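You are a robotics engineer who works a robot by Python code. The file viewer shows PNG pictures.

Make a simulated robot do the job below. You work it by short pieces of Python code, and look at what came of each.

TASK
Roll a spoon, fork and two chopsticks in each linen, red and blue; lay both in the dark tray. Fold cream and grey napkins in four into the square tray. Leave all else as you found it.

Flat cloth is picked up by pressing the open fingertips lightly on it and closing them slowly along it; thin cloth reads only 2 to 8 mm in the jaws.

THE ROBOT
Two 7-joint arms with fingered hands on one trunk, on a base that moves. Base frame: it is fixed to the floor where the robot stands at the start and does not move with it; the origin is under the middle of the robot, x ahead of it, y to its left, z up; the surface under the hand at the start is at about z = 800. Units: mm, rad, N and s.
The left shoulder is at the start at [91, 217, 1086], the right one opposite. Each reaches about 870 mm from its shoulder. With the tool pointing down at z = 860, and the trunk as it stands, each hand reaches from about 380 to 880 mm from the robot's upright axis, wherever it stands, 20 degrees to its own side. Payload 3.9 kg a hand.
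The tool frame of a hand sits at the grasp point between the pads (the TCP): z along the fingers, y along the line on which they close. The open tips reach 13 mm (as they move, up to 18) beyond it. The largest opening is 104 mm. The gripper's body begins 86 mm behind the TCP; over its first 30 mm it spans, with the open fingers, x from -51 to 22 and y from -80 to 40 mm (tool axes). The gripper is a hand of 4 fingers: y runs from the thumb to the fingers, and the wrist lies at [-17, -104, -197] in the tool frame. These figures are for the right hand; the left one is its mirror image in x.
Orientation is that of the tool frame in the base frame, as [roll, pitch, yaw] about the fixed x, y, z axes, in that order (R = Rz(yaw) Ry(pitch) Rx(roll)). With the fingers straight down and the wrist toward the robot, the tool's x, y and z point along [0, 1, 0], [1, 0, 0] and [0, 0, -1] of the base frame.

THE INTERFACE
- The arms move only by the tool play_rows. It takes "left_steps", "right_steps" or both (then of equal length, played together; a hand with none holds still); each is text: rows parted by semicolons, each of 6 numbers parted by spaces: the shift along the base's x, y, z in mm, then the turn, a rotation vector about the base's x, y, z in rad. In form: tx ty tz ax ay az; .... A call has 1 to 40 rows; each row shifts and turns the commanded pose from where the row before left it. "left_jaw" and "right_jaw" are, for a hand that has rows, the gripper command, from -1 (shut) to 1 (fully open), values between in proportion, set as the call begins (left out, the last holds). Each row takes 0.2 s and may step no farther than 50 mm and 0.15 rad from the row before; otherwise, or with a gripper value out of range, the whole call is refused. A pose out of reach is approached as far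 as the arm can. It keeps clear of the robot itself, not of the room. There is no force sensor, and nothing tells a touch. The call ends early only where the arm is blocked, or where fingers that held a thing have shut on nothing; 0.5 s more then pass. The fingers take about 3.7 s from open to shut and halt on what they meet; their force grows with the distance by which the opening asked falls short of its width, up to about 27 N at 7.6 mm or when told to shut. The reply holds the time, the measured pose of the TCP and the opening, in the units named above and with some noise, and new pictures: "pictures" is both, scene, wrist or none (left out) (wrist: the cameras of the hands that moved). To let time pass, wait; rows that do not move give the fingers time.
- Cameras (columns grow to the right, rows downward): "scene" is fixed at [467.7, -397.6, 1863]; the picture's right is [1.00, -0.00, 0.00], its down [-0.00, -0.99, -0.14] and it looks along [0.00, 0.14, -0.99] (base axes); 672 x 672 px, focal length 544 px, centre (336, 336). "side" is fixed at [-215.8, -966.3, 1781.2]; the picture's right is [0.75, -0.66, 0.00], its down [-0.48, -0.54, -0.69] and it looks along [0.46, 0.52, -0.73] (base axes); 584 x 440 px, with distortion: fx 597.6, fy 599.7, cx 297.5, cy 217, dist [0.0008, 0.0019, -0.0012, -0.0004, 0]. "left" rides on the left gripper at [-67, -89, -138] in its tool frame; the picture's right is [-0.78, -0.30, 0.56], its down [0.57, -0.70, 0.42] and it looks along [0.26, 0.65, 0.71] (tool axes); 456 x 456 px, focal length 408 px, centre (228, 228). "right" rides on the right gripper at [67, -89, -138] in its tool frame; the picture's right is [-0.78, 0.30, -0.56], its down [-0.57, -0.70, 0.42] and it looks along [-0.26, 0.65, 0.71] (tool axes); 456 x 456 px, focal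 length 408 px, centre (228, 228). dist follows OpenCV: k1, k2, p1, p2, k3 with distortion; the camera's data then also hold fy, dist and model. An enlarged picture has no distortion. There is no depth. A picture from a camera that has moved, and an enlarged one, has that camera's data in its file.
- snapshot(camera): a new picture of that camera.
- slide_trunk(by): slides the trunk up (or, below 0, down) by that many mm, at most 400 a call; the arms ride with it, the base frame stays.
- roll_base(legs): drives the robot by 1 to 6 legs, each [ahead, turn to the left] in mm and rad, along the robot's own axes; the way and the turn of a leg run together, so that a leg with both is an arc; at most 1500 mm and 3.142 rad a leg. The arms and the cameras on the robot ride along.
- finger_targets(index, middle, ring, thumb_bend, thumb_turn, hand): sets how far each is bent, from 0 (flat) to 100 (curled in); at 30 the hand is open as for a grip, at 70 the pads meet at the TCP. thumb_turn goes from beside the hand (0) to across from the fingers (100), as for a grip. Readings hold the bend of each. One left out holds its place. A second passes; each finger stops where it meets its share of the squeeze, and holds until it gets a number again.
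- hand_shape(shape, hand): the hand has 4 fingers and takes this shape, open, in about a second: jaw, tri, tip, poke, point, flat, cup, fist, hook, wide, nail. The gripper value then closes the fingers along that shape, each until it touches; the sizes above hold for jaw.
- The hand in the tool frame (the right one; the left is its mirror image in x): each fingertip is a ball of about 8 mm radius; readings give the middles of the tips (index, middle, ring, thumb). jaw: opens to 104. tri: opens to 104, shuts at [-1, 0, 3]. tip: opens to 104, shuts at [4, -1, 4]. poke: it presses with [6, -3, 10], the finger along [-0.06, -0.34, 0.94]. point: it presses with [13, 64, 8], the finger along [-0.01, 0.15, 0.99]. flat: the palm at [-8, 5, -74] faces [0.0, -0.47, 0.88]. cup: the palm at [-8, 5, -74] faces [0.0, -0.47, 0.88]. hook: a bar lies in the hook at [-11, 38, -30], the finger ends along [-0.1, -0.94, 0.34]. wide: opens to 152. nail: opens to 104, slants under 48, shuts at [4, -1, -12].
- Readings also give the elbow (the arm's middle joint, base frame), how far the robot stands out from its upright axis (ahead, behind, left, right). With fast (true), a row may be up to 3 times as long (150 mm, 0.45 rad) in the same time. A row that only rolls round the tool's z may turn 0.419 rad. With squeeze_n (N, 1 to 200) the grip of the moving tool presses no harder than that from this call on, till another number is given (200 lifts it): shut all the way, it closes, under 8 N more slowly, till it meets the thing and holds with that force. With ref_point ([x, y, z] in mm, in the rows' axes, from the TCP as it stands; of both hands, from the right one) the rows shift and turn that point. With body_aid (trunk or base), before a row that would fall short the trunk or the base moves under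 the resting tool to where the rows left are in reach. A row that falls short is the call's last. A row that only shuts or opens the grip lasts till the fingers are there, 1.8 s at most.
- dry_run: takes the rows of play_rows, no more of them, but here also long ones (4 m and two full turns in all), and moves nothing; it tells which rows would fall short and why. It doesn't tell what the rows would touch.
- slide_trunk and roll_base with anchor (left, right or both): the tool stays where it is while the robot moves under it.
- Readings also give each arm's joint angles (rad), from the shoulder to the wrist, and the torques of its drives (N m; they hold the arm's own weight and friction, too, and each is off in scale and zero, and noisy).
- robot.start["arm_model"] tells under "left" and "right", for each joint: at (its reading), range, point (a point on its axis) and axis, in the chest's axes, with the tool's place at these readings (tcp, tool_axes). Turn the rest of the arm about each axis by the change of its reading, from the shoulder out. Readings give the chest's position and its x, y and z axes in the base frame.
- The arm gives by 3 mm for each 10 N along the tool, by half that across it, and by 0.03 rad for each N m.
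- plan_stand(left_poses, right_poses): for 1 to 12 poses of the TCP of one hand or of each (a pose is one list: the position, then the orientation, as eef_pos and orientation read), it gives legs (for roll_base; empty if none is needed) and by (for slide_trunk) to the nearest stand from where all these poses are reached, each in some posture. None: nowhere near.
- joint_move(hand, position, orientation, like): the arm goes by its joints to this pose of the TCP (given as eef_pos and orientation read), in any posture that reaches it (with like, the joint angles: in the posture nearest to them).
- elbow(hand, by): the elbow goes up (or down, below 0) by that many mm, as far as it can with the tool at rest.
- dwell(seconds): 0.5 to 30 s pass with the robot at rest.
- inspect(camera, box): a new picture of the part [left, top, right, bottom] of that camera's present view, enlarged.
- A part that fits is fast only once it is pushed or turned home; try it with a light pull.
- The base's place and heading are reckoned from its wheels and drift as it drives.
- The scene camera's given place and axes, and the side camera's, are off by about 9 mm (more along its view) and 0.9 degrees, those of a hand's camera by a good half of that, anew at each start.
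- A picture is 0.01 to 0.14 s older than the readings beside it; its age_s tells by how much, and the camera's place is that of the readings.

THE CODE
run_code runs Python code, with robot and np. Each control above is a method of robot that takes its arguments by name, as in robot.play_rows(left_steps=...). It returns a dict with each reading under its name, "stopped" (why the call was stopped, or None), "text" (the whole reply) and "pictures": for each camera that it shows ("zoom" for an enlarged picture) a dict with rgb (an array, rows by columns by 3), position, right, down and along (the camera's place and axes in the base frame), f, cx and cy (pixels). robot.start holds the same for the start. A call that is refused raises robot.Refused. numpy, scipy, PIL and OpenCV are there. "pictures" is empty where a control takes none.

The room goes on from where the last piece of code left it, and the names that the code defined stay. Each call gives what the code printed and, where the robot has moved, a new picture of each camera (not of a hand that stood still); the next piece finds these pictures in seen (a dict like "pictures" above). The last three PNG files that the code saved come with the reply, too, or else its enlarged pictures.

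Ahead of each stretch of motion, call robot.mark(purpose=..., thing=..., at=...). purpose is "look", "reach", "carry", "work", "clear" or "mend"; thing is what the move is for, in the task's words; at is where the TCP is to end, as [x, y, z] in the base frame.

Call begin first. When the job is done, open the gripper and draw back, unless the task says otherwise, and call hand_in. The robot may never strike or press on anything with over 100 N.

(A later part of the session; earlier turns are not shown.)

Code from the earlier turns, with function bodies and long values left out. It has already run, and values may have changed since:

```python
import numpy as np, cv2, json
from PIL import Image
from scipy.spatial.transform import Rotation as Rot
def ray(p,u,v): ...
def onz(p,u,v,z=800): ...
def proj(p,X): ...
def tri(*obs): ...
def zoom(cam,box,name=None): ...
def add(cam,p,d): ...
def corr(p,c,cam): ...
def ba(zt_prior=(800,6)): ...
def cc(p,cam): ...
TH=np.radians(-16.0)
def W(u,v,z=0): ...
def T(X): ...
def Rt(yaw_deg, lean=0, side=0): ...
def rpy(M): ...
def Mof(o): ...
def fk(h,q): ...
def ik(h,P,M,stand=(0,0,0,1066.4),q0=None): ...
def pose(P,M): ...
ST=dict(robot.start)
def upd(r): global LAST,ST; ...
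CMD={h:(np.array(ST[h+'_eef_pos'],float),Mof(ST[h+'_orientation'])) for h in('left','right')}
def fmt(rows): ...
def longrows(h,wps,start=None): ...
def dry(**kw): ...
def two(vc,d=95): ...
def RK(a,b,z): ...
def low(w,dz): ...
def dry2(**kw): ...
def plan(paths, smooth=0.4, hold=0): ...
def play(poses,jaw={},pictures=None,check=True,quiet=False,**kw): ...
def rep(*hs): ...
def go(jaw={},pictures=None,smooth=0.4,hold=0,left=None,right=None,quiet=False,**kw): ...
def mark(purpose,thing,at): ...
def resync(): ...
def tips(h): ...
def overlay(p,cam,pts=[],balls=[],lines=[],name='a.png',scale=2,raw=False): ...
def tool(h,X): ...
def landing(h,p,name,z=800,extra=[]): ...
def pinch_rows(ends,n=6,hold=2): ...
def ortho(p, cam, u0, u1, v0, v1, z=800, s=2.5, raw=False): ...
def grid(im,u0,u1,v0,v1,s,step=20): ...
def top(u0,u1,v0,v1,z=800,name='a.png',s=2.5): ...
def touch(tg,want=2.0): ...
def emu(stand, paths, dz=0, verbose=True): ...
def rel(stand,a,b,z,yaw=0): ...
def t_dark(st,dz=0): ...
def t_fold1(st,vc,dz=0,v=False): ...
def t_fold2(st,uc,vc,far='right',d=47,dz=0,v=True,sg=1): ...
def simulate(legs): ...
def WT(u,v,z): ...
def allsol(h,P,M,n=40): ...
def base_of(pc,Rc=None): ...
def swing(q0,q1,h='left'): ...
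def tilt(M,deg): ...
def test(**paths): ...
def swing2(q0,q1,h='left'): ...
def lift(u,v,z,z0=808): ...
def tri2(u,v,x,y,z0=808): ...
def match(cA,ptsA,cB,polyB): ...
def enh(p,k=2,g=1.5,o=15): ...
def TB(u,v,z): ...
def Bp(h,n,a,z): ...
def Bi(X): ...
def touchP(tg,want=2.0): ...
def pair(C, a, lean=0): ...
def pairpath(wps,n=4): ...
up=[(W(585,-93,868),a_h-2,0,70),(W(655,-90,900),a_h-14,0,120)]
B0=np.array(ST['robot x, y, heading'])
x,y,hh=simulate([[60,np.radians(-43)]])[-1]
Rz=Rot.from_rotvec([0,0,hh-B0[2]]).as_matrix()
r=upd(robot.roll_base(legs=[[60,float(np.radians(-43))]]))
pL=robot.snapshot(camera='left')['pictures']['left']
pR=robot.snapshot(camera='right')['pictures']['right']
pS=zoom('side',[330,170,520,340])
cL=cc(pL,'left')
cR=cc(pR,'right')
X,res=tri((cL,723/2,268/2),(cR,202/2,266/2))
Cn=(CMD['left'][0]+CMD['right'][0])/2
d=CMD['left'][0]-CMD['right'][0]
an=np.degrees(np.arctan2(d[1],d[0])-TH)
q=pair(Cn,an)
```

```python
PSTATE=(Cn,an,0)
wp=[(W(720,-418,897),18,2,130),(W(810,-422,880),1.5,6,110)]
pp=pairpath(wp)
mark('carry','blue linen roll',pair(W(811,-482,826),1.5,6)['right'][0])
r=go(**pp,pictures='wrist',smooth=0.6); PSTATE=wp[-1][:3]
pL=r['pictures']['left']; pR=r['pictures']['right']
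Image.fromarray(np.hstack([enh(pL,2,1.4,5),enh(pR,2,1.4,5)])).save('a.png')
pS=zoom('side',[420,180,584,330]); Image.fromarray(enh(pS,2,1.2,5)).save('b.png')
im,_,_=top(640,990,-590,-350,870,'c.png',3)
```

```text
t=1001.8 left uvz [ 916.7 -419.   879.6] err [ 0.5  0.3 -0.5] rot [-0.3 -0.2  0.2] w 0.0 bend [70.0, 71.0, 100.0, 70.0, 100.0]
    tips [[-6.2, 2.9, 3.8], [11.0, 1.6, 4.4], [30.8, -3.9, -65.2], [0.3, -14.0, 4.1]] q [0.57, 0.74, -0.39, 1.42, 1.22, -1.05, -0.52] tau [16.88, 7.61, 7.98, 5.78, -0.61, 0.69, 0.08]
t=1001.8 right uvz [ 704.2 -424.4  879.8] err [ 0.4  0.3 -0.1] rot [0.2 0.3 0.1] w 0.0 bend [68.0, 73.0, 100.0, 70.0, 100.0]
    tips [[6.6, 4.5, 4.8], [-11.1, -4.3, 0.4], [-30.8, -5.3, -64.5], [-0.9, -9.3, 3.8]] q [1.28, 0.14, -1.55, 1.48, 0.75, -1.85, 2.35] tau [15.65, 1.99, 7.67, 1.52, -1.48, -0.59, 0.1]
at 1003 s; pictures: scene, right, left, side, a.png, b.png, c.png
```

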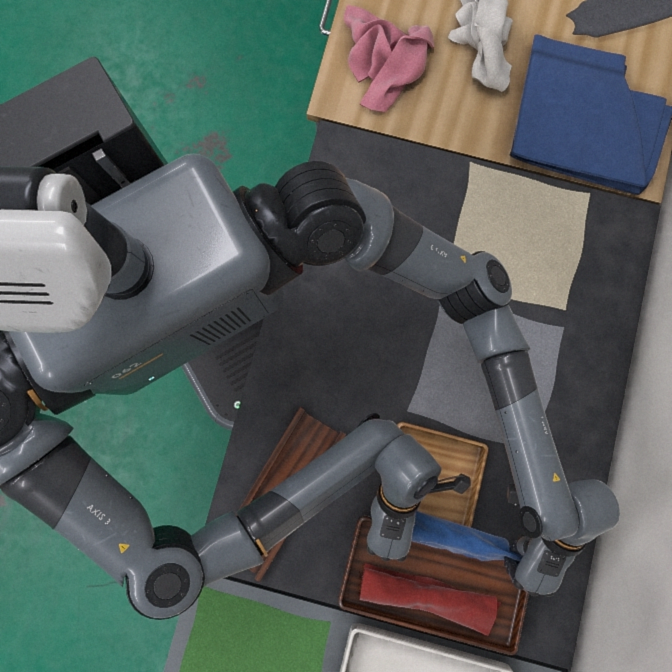

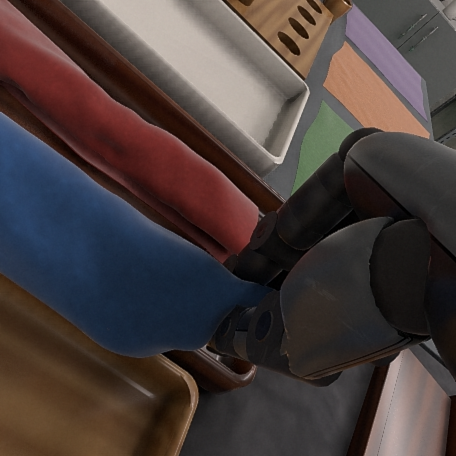

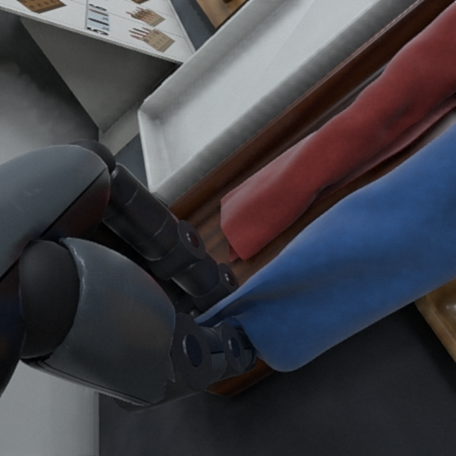

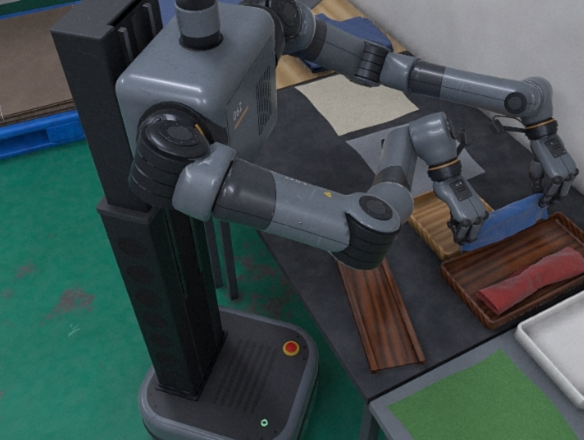

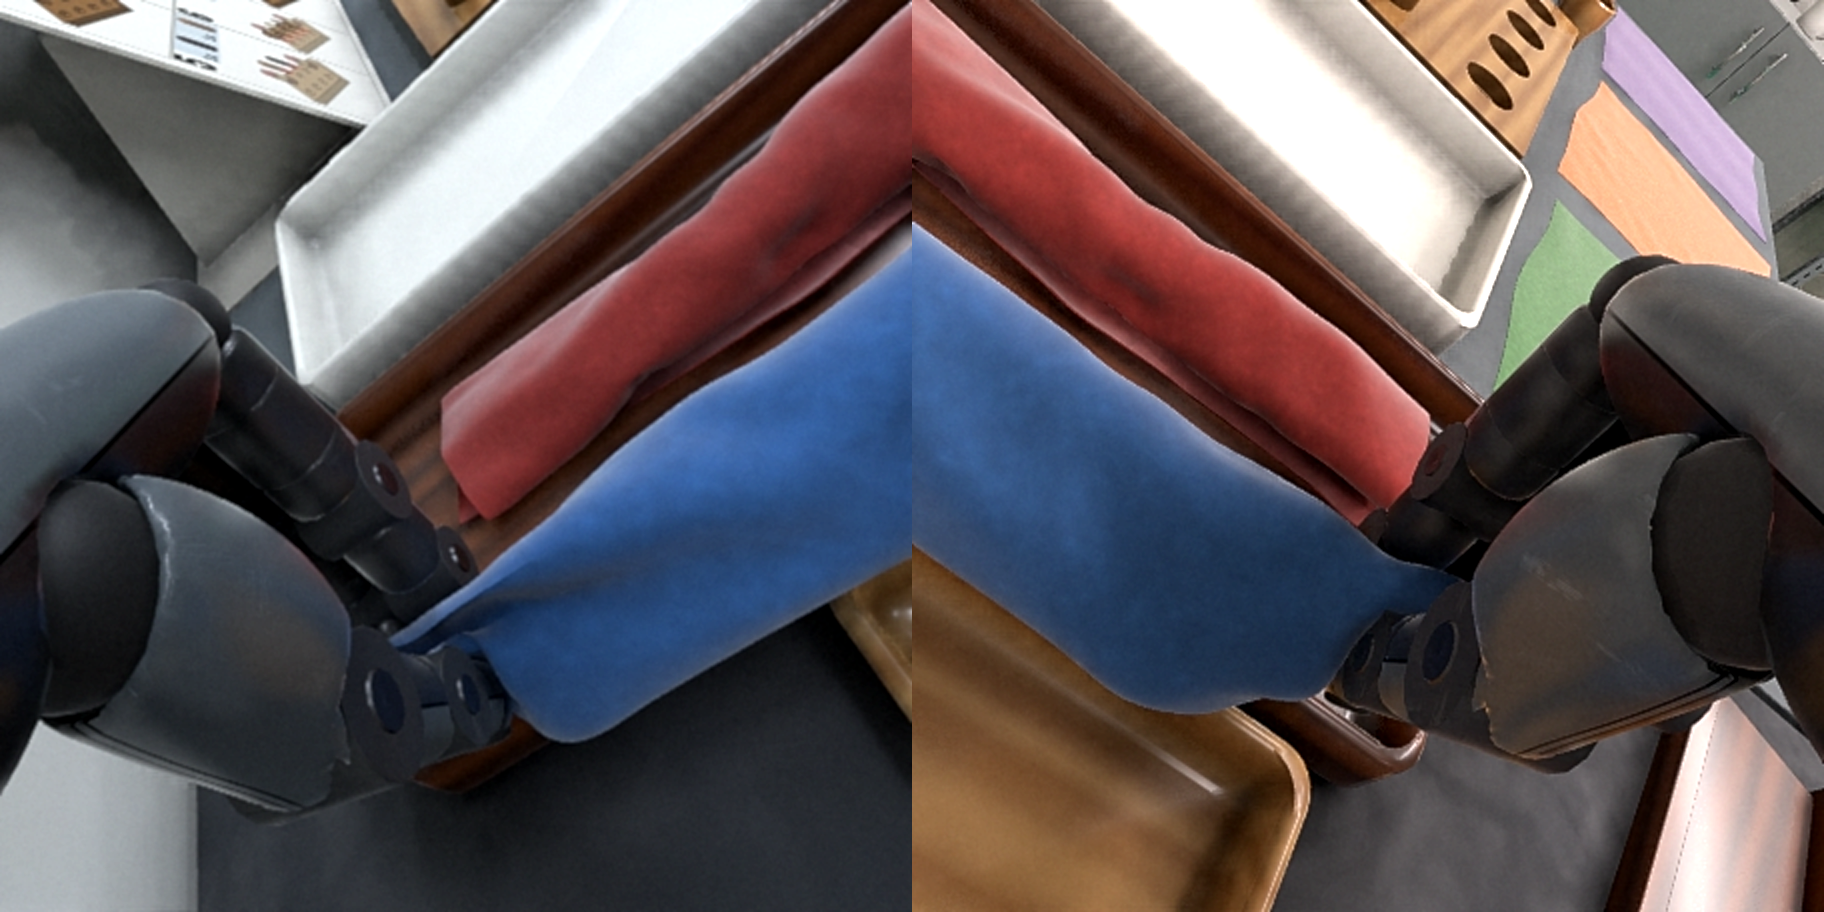

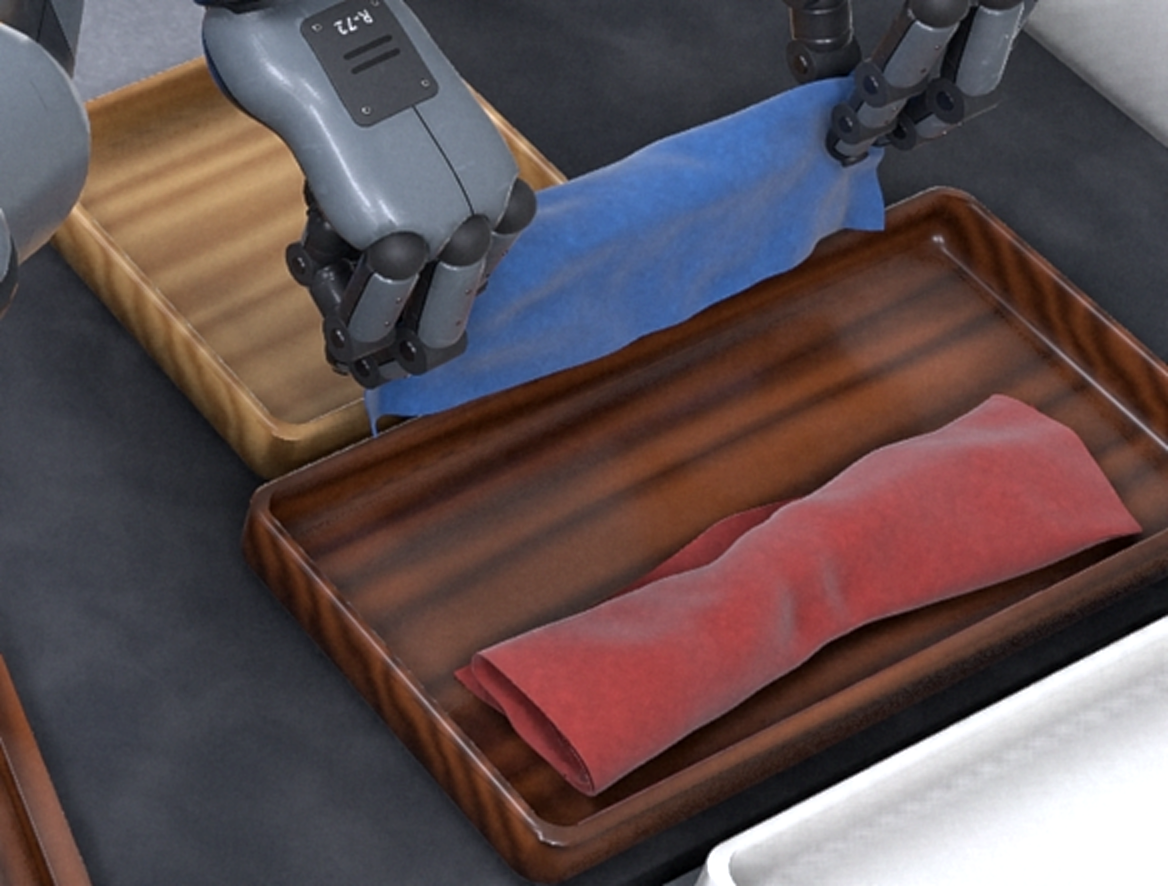

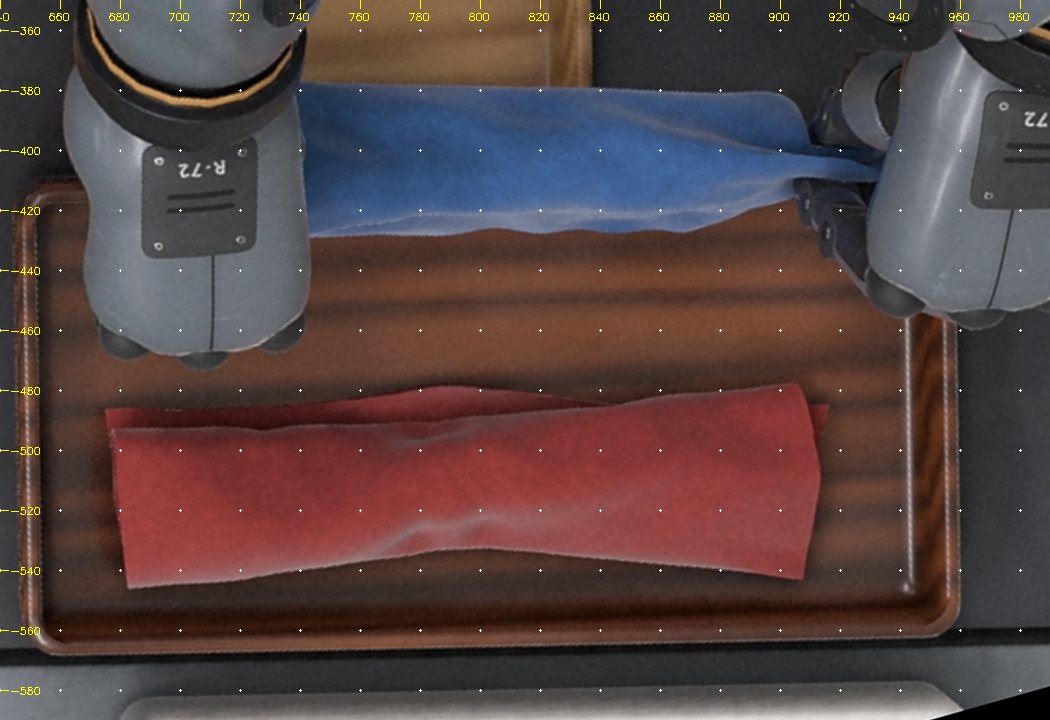

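```python
cS=cc(pS,'side'); 
def onv(c,x,y,v):
    o,d=ray(c,x,y); o=T(o); d=T(d); return (o+d*(v-o[1])/d[1]).round(1)
for px,v in (((690,316),-428),((500,393),-428),((800,262),-426),((884,229),-412),((375,436),-415)): print('tail',onv(cS,px[0]/2,px[1]/2,v))
print('ridge',onv(cS,660/2,141/2,-410))
print('red corner',onv(cS,455/2,675/2,-501),'red far top',onv(cS,1000/2,395/2,-492),onv(cS,1072/2,430/2,-520),'near top',onv(cS,478/2,653/2,-507))
cL=cc(pL,'left'); cR=cc(pR,'right')
print('L: red tab corner',T(onz(cL,459/2,522/2,809)),' true (938,-499)')
print('R: red corner',T(onz(cR,(1359-912)/2,527/2,809)),' true (682.5,-501)')
print(T(tips('left')),T(tips('right')))
```

```text
tail [ 838.4 -428.   833.6]
tail [ 753.2 -428.   836.2]
tail [ 890.3 -426.   834.7]
tail [ 952.3 -412.   809.2]
tail [ 713.  -415.   820.7]
ridge [ 813.6 -410.   917.3]
red corner [ 685.5 -501.   801.7] red far top [ 934.2 -492.   806.6] [ 937.4 -520.   815. ] near top [ 685.2 -507.   821.4]
L: red tab corner [ 937.7 -512.3  809. ]  true (938,-499)
R: red corner [ 688.3 -510.9  809. ]  true (682.5,-501)
[[ 910.5 -422.2  876.1]
 [ 927.7 -421.   875.5]
 [ 947.  -408.3  944.3]
 [ 917.  -405.4  874.1]] [[ 711.1 -428.9  875.4]
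 [ 692.8 -421.   879.1]
 [ 673.2 -415.2  943.8]
 [ 702.6 -415.6  875.1]]
at 1003 s; pictures: none, as the robot has not moved
```

```python
wp=[(W(811,-458,868),1.3,8,60),(W(811,-473,848),1.3,10,40),(W(811,-487,834),1.3,10,30),(W(811,-483,826),1.3,10,20)]
mark('carry','blue linen roll',pair(*wp[-1][:3])['right'][0])
r=go(**pairpath(wp),pictures='wrist',smooth=0.4,hold=1); PSTATE=wp[-1][:3]
pL=r['pictures']['left']; pR=r['pictures']['right']
Image.fromarray(np.hstack([enh(pL,2,1.4,5),enh(pR,2,1.4,5)])).save('a.png')
pS=zoom('side',[430,195,584,335]); Image.fromarray(enh(pS,2,1.2,5)).save('b.png')
im,_,_=top(640,990,-590,-380,820,'c.png',3)
```

```text
t=1005.7 left uvz [ 917.3 -480.5  826.6] err [0.  0.1 0.5] rot [ 0.1 -0.2 -0.1] w 0.0 bend [70.0, 71.0, 100.0, 70.0, 100.0]
    tips [[-6.2, 2.9, 3.8], [11.0, 1.6, 4.4], [30.8, -3.9, -65.2], [0.3, -14.0, 4.1]] q [0.69, 0.55, -0.45, 1.1, 1.24, -0.9, -0.69] tau [16.93, 6.58, 5.53, 6.49, -0.43, 0.24, 0.03]
t=1005.7 right uvz [ 704.7 -485.4  825.7] err [-0.1  0.  -0.1] rot [-0.2 -0.1  0.1] w 0.0 bend [68.0, 73.0, 100.0, 70.0, 100.0]
    tips [[6.6, 4.5, 4.8], [-11.1, -4.3, 0.4], [-30.8, -5.3, -64.5], [-0.9, -9.3, 3.8]] q [1.23, 0.16, -1.67, 1.34, 0.66, -1.71, 2.34] tau [15.47, 0.9, 6.98, 0.69, -1.38, -0.42, 0.17]
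at 1007 s; pictures: scene, right, left, side, a.png, b.png, c.png
```

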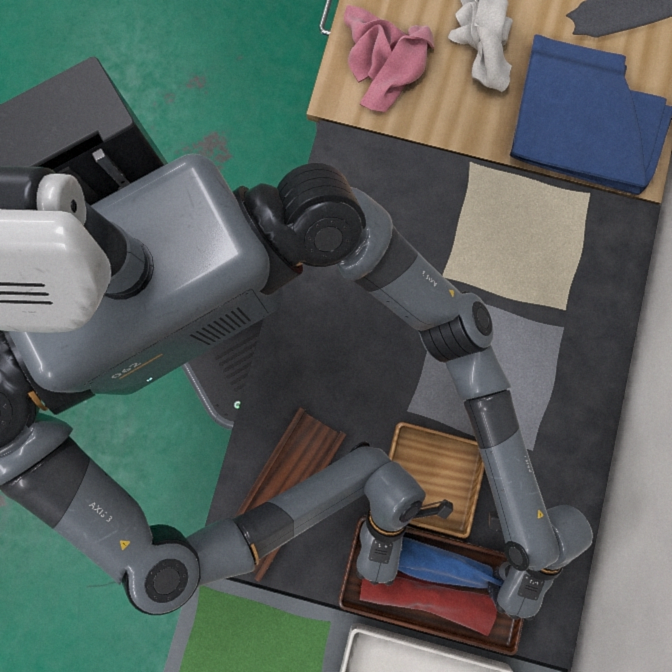

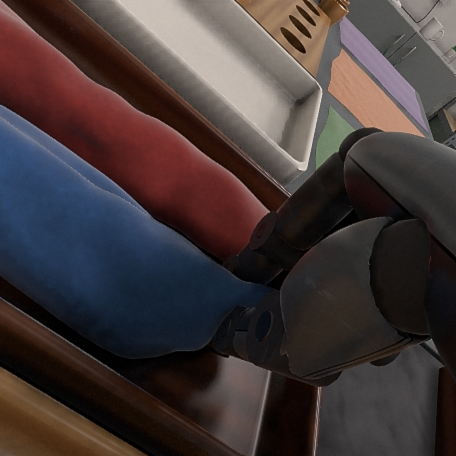

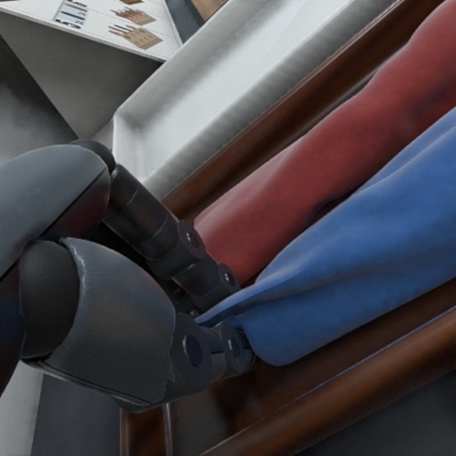

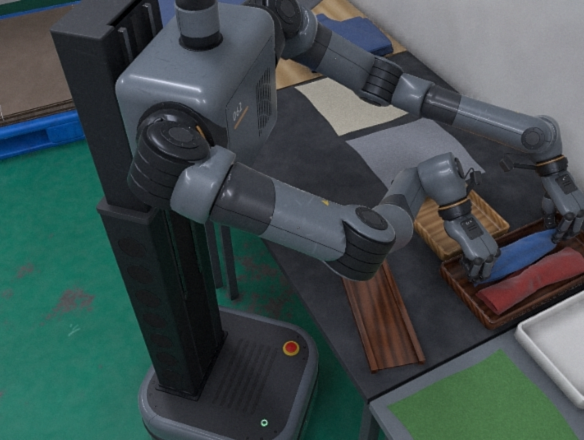

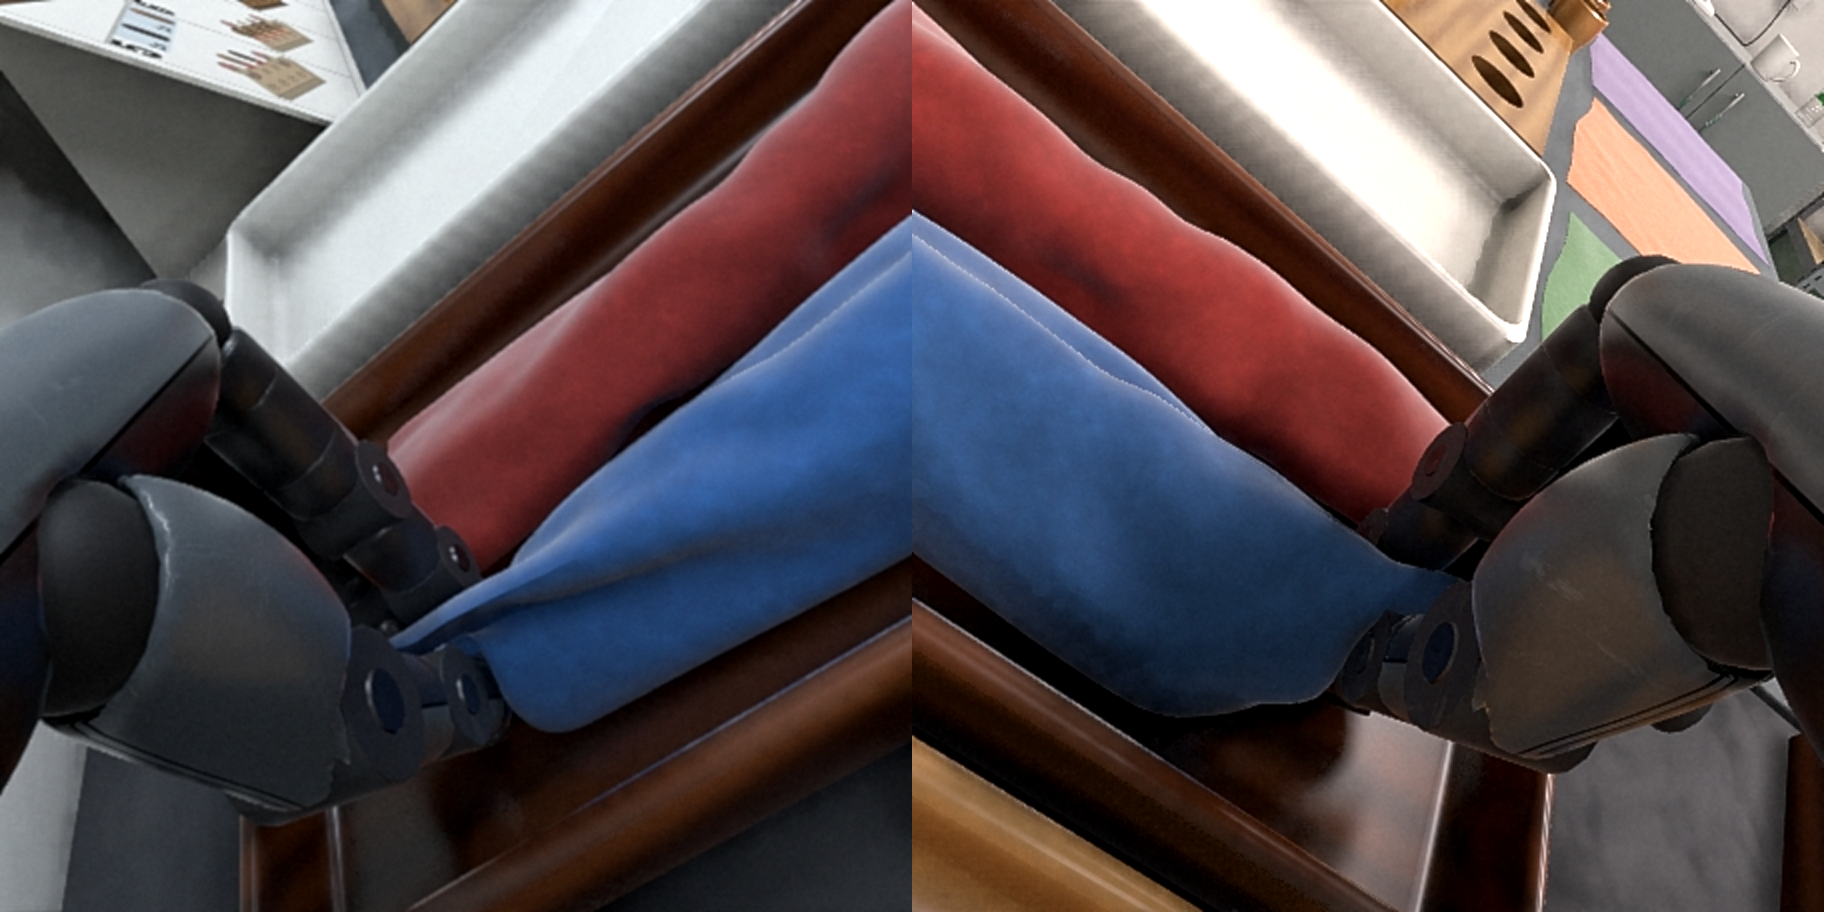

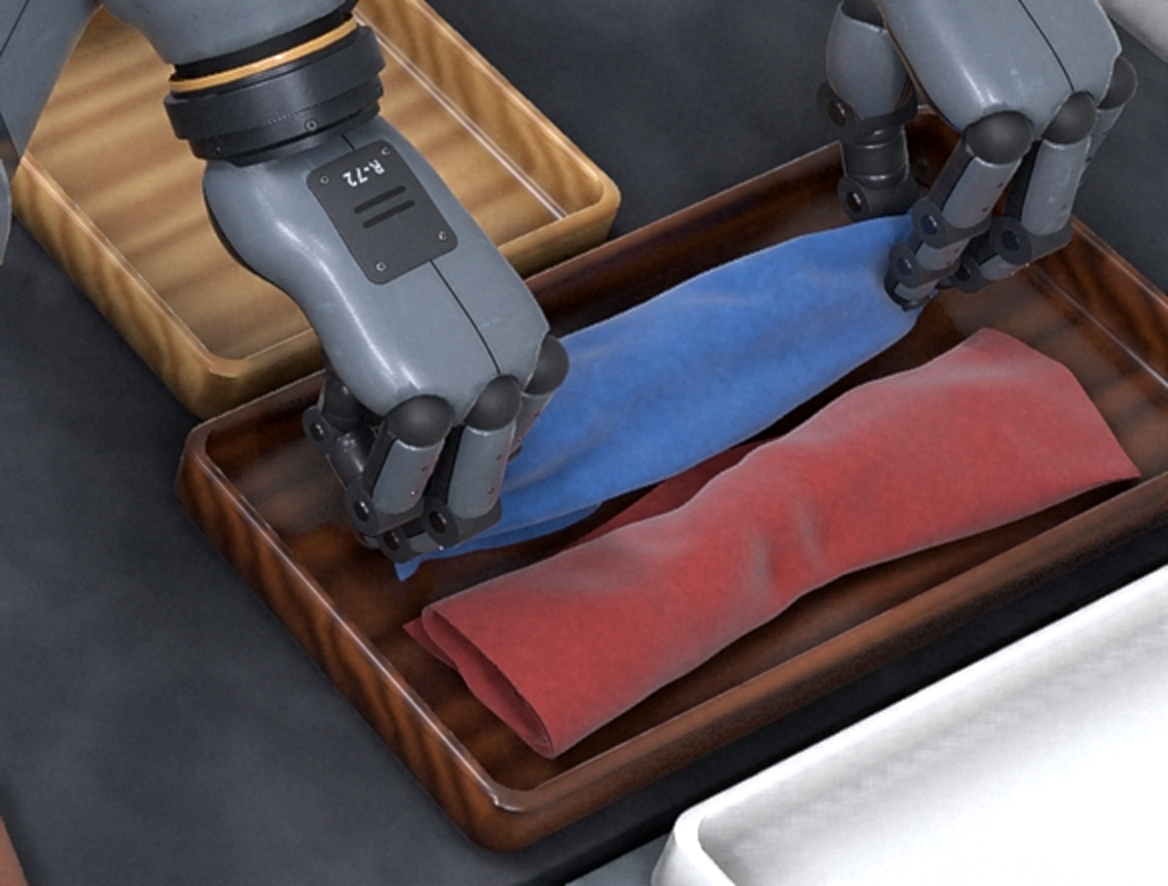

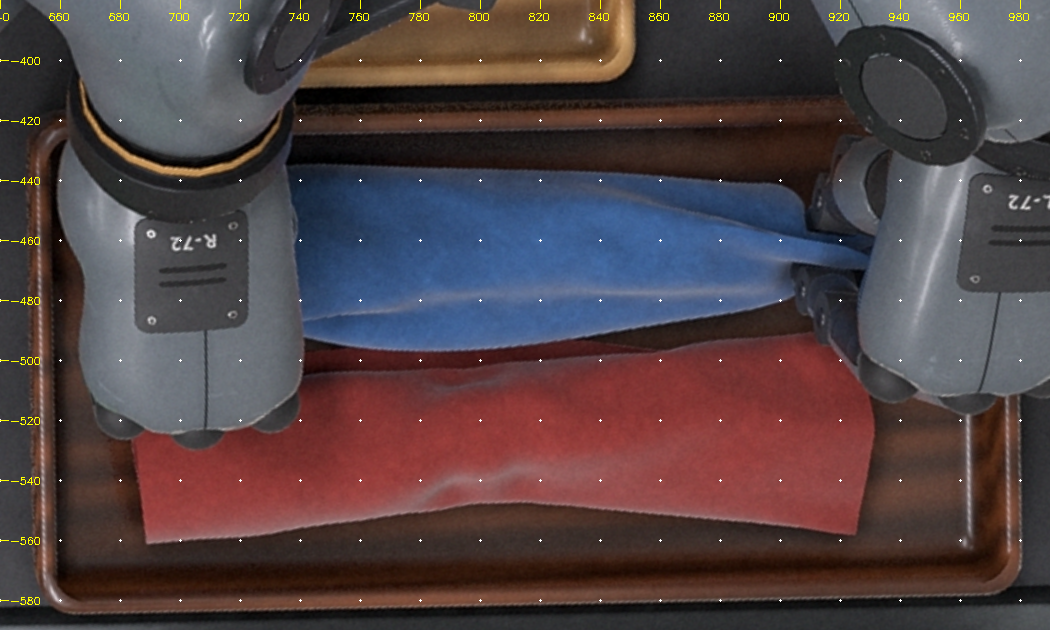

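```python
PL1,ML1=CMD['left']; PR1,MR1=CMD['right']
mark('clear','blue linen roll',PR1+W(-12,6,70))
r=go(left=[(PL1+W(0,2,-2),ML1,-0.5),(PL1+W(2,3,-2),ML1,-0.7),(PL1+W(6,4,14),ML1,30),(PL1+W(10,8,65),ML1,80)],
     right=[(PR1+W(0,2,-2),MR1,-0.5),(PR1+W(-2,3,-2),MR1,-0.7),(PR1+W(-7,4,14),MR1,30),(PR1+W(-12,6,65),MR1,80)],jaw={'left':27,'right':27},pictures='wrist')
pL=r['pictures']['left']; pR=r['pictures']['right']
Image.fromarray(np.hstack([enh(pL,2,1.4,5),enh(pR,2,1.4,5)])).save('a.png')
pS=zoom('side',[430,195,584,335]); Image.fromarray(enh(pS,2,1.2,5)).save('b.png')
im,_,_=top(640,990,-590,-380,820,'c.png',3)
```

```text
t=1011.1 left uvz [ 927.2 -472.1  891.1] err [-0.1  0.5 -0. ] rot [ 0.3 -0.2 -0.1] w 27.6 bend [60.0, 59.0, 95.0, 59.0, 100.0]
    tips [[-9.2, 20.5, 3.8], [10.2, 21.1, 4.0], [29.5, -7.3, -53.7], [0.4, -21.7, 2.6]] q [0.71, 0.64, -0.41, 1.24, 1.23, -1.01, -0.59] tau [18.21, 6.7, 7.13, 6.49, -0.47, 0.53, 0.04]
t=1011.1 right uvz [ 693.5 -479.3  891.1] err [0.7 0.1 0.2] rot [-0.1 -0.   0.1] w 26.4 bend [59.0, 59.0, 95.0, 60.0, 100.0]
    tips [[9.0, 21.3, 3.3], [-10.9, 21.0, 4.2], [-30.0, -7.9, -53.6], [-0.1, -23.4, 3.1]] q [1.3, 0.26, -1.58, 1.55, 0.71, -1.85, 2.33] tau [15.68, 2.54, 8.11, 1.32, -1.43, -0.71, 0.12]
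at 1011 s; pictures: scene, right, left, side, a.png, b.png, c.png
```

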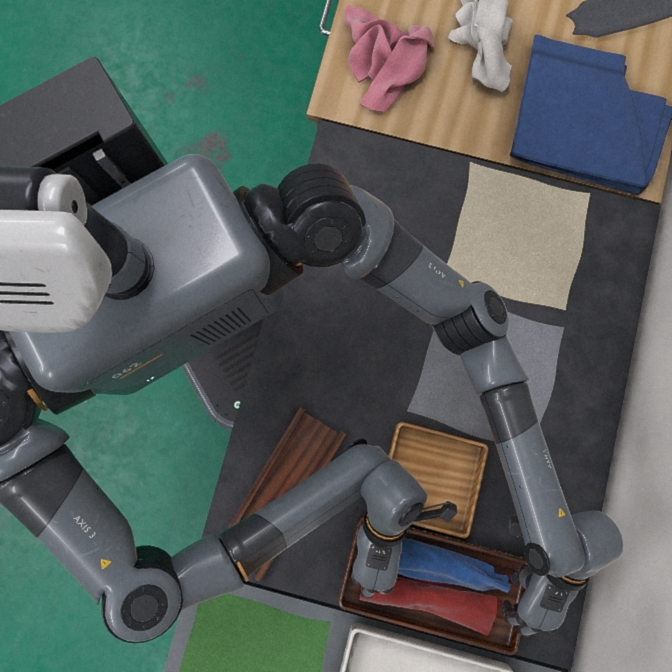

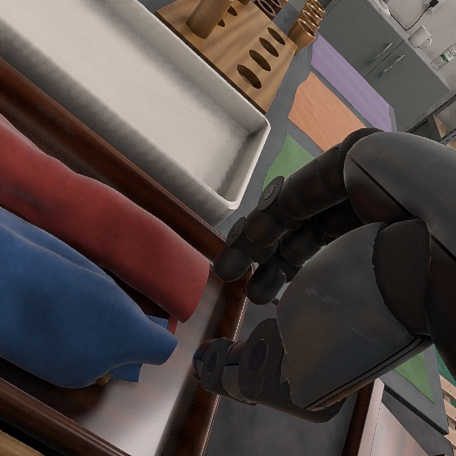

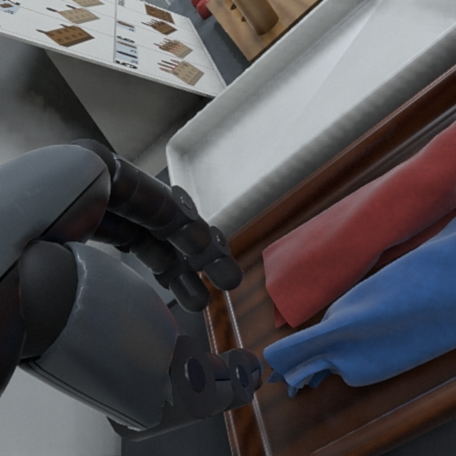

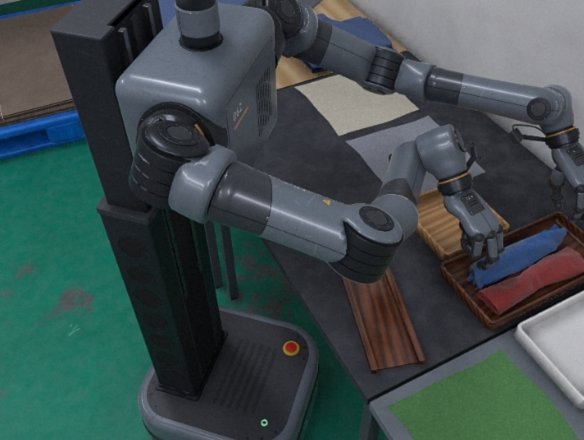

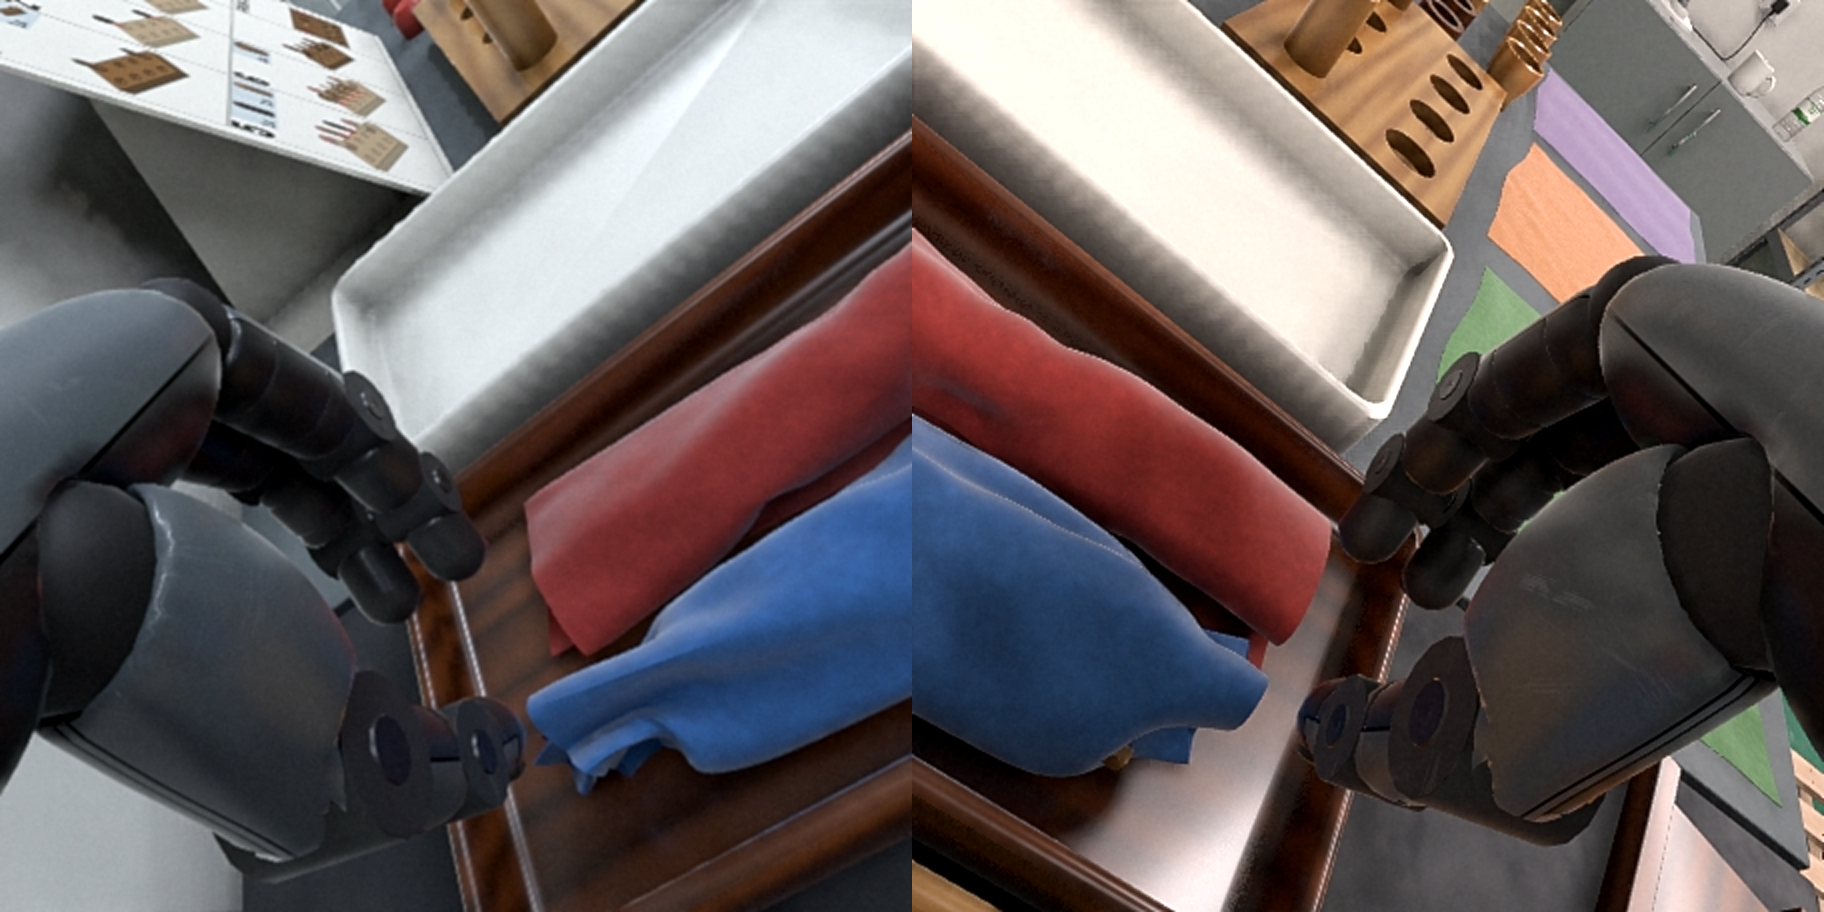

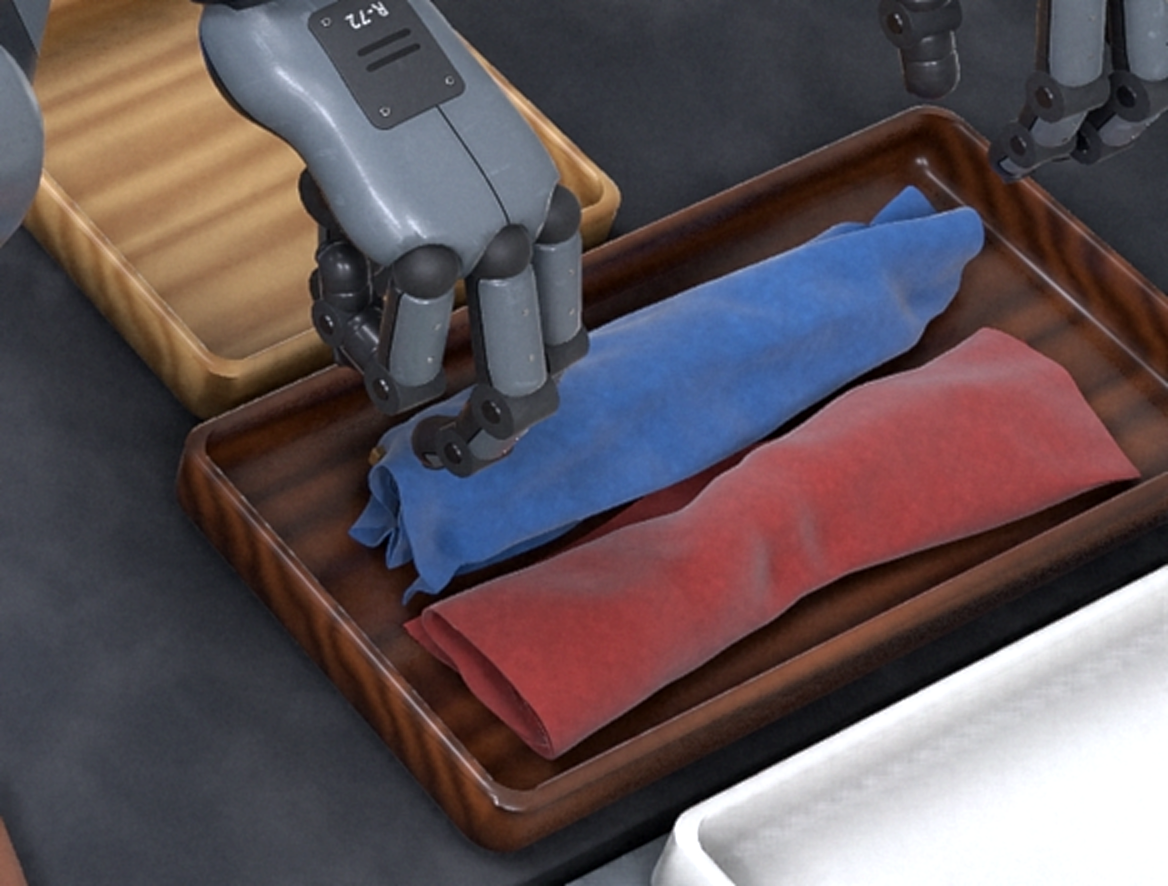

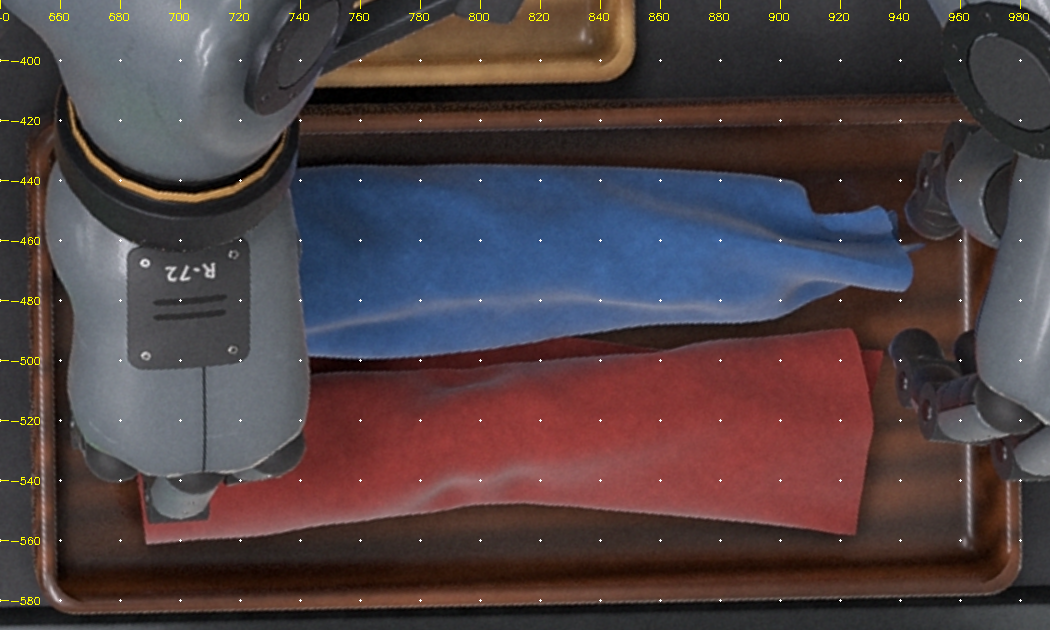

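```python
z1=zoom('right',[70,335,160,425]); Image.fromarray(enh(z1,2,2.2,3)).save('a.png')
z2=zoom('side',[465,240,510,280]); Image.fromarray(enh(z2,2,1.6,3)).save('b.png')
z3=zoom('left',[255,320,365,430]); Image.fromarray(enh(z3,2,1.8,3)).save('c.png')
```

```text
at 1011 s; pictures: a.png, b.png, c.png
```

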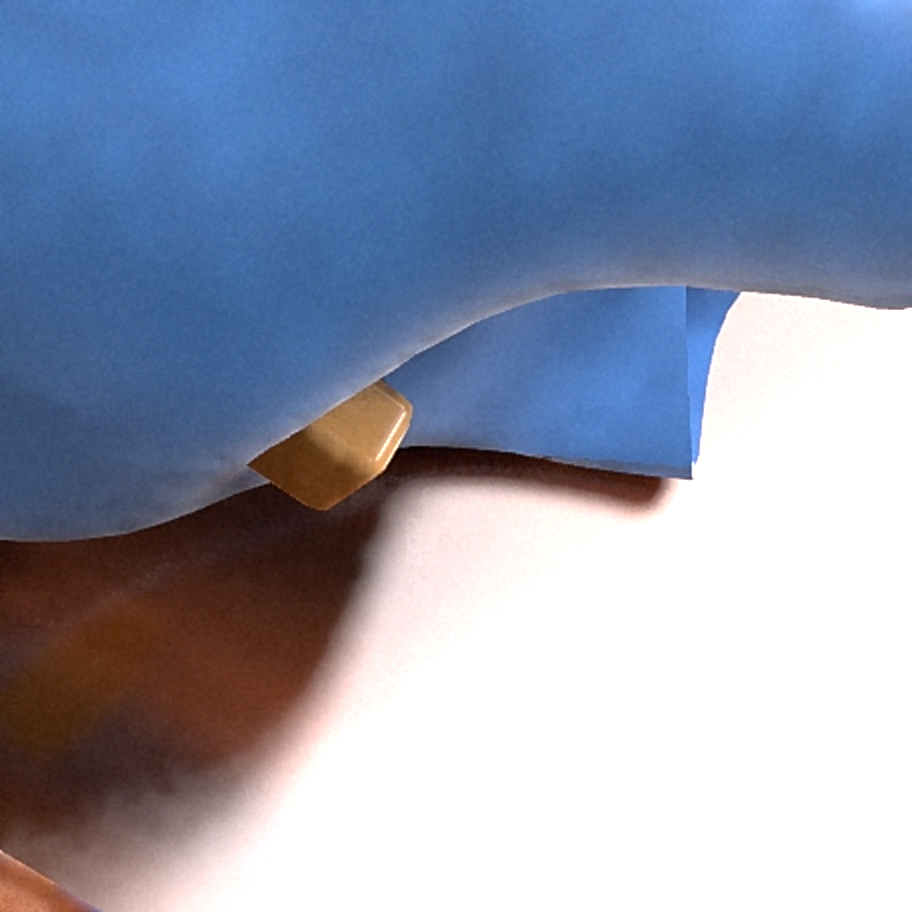

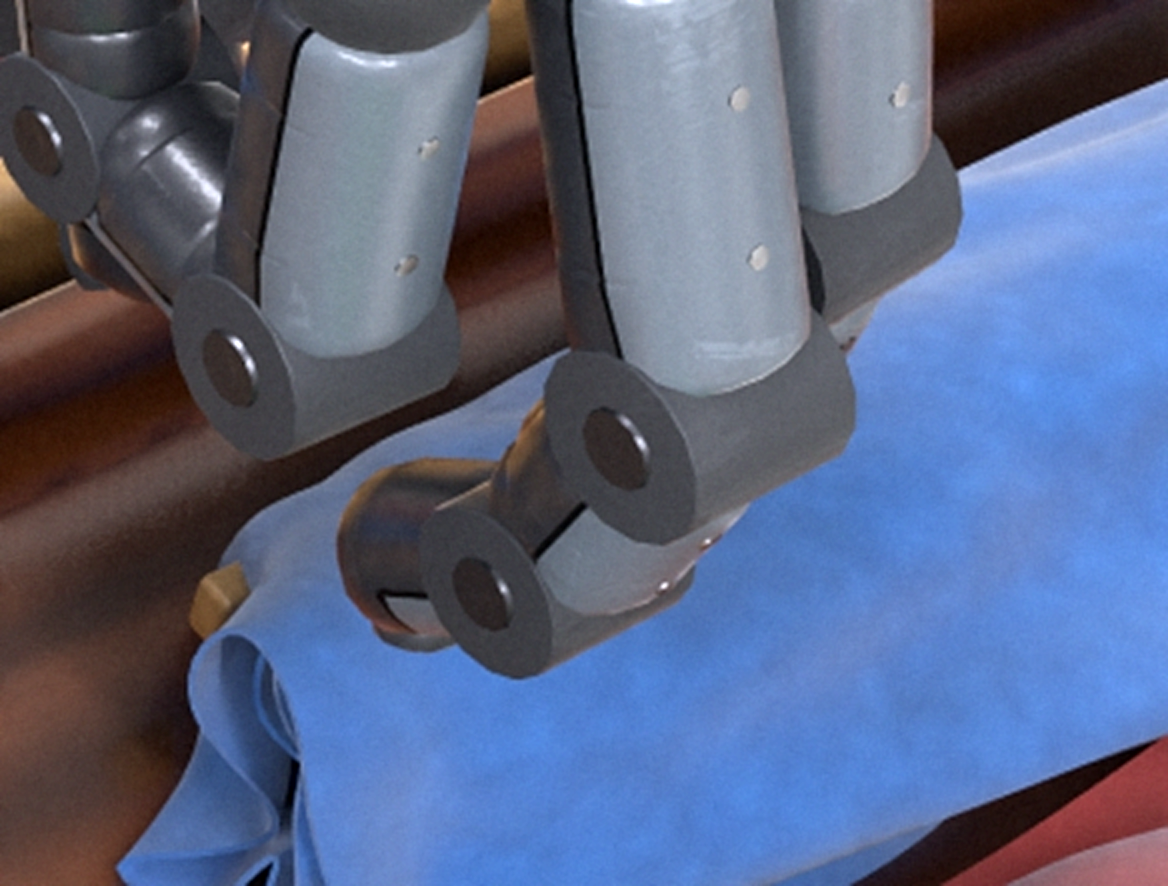

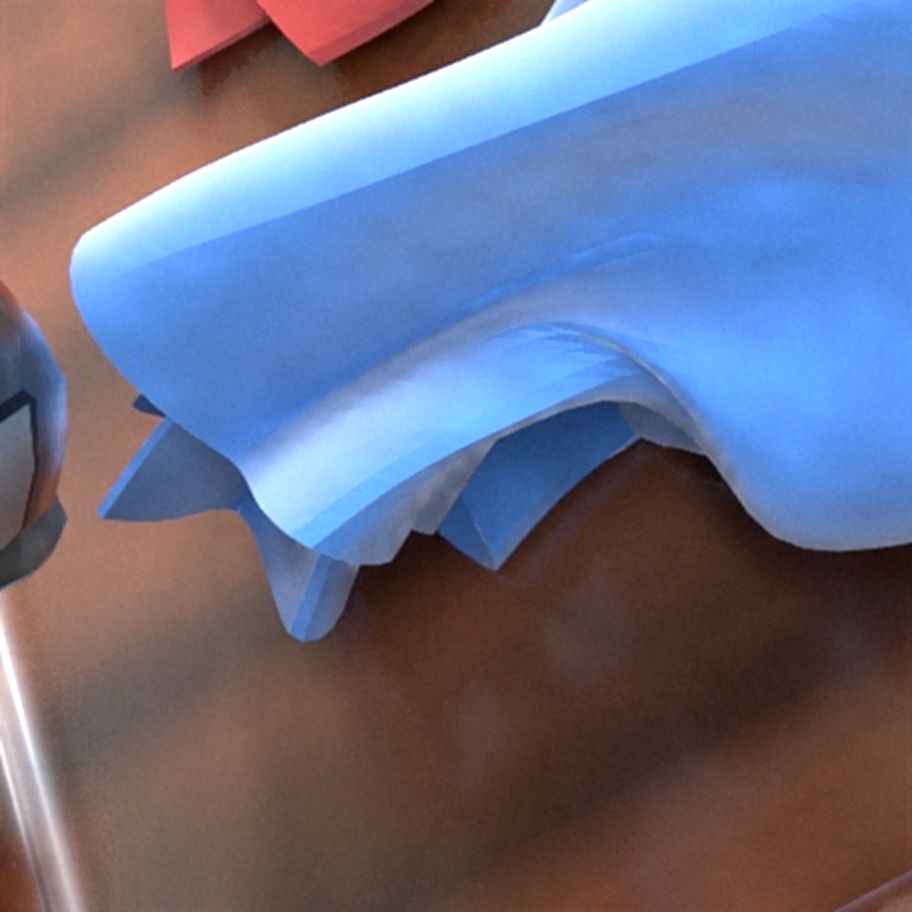

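```python
c1=cc(z1,'right'); c2=cc(z2,'side')
X,res=tri((c1,398/2,435/2),(c2,205/2,595/2)); print(T(X),res)
for zz in (812,816,820,824): print(zz,T(onz(c1,398/2,435/2,zz)).round(1),T(onz(c1,327/2,508/2,zz)).round(1),T(onz(c1,250/2,465/2,zz)).round(1),T(onz(c2,205/2,595/2,zz-6)).round(1))
print('fold corner',T(onz(c1,690/2,475/2,810)),T(onz(c2,120/2,868/2,804)))
cR=cc(pR,'right'); print('red corner told',T(onz(cR,(1262-912)/2,672/2,809)))
print(T(tips('right')))
```

```text
[ 707.7 -455.2  825.3] [3.7, 3.7]
812 [ 707.2 -464.7  812. ] [ 708.6 -459.6  812. ] [ 713.  -459.4  812. ] [ 717.7 -442.4  806. ]
816 [ 708.1 -462.6  816. ] [ 709.5 -457.7  816. ] [ 713.8 -457.4  816. ] [ 715.  -444.6  810. ]
820 [ 709.1 -460.6  820. ] [ 710.4 -455.7  820. ] [ 714.6 -455.5  820. ] [ 712.2 -446.9  814. ]
824 [ 710.  -458.5  824. ] [ 711.3 -453.8  824. ] [ 715.5 -453.5  824. ] [ 709.5 -449.1  818. ]
fold corner [ 691.8 -472.5  810. ] [ 692.2 -463.6  804. ]
red corner told [ 682.7 -510.7  809. ]
[[ 703.9 -500.2  891.4]
 [ 684.  -501.4  890.6]
 [ 662.8 -464.5  942.8]
 [ 691.9 -456.8  884.1]]
at 1011 s; pictures: none, as the robot has not moved
```

```python
Mt=Rt(-103,21); TH0=np.array([0.1,-48.5,3.2])
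tp=lambda u,v,z:W(u,v,z)-Mt@TH0
path=[(tp(693,-454,852),Mt,70),(tp(694,-455,821.5),Mt,45)]
if test(right=path+[(tp(712,-455,821),Mt,20)]):
    mark('mend','chopsticks in the blue linen',path[-1][0])
    r=go(right=[(tp(692,-453,866),Mt,-1.6)]+path,jaw={'right':80},pictures='wrist')
    print(T(tips('right')))
    Image.fromarray(enh(r['pictures']['right'],2,1.8,3)).save('a.png')
    z2=zoom('side',[450,225,520,295]); Image.fromarray(enh(z2,2,1.5,3)).save('b.png')
    im,_,_=top(650,780,-530,-410,820,'c.png',6)
```

```text
12 every row is in reach
t=1014.5 right uvz [ 697.1 -499.1  841.4] err [ 0.9 -0.  -0.5] rot [-0.  -0.   0.3] w 81.6 bend [39.0, 39.0, 95.0, 39.0, 99.0]
    tips [[11.8, 47.0, 3.6], [-11.6, 48.0, 4.1], [-30.0, -7.9, -53.6], [-0.6, -49.3, 3.0]] q [1.26, 0.14, -1.76, 1.34, 0.6, -1.82, 2.4] tau [15.24, 1.54, 6.78, 0.31, -1.35, -0.76, 0.17]
[[ 711.4 -543.5  854.9]
 [ 688.1 -546.   854.8]
 [ 665.6 -474.3  888.6]
 [ 693.9 -454.3  820.9]]
at 1015 s; pictures: scene, right, side, a.png, b.png, c.png
```

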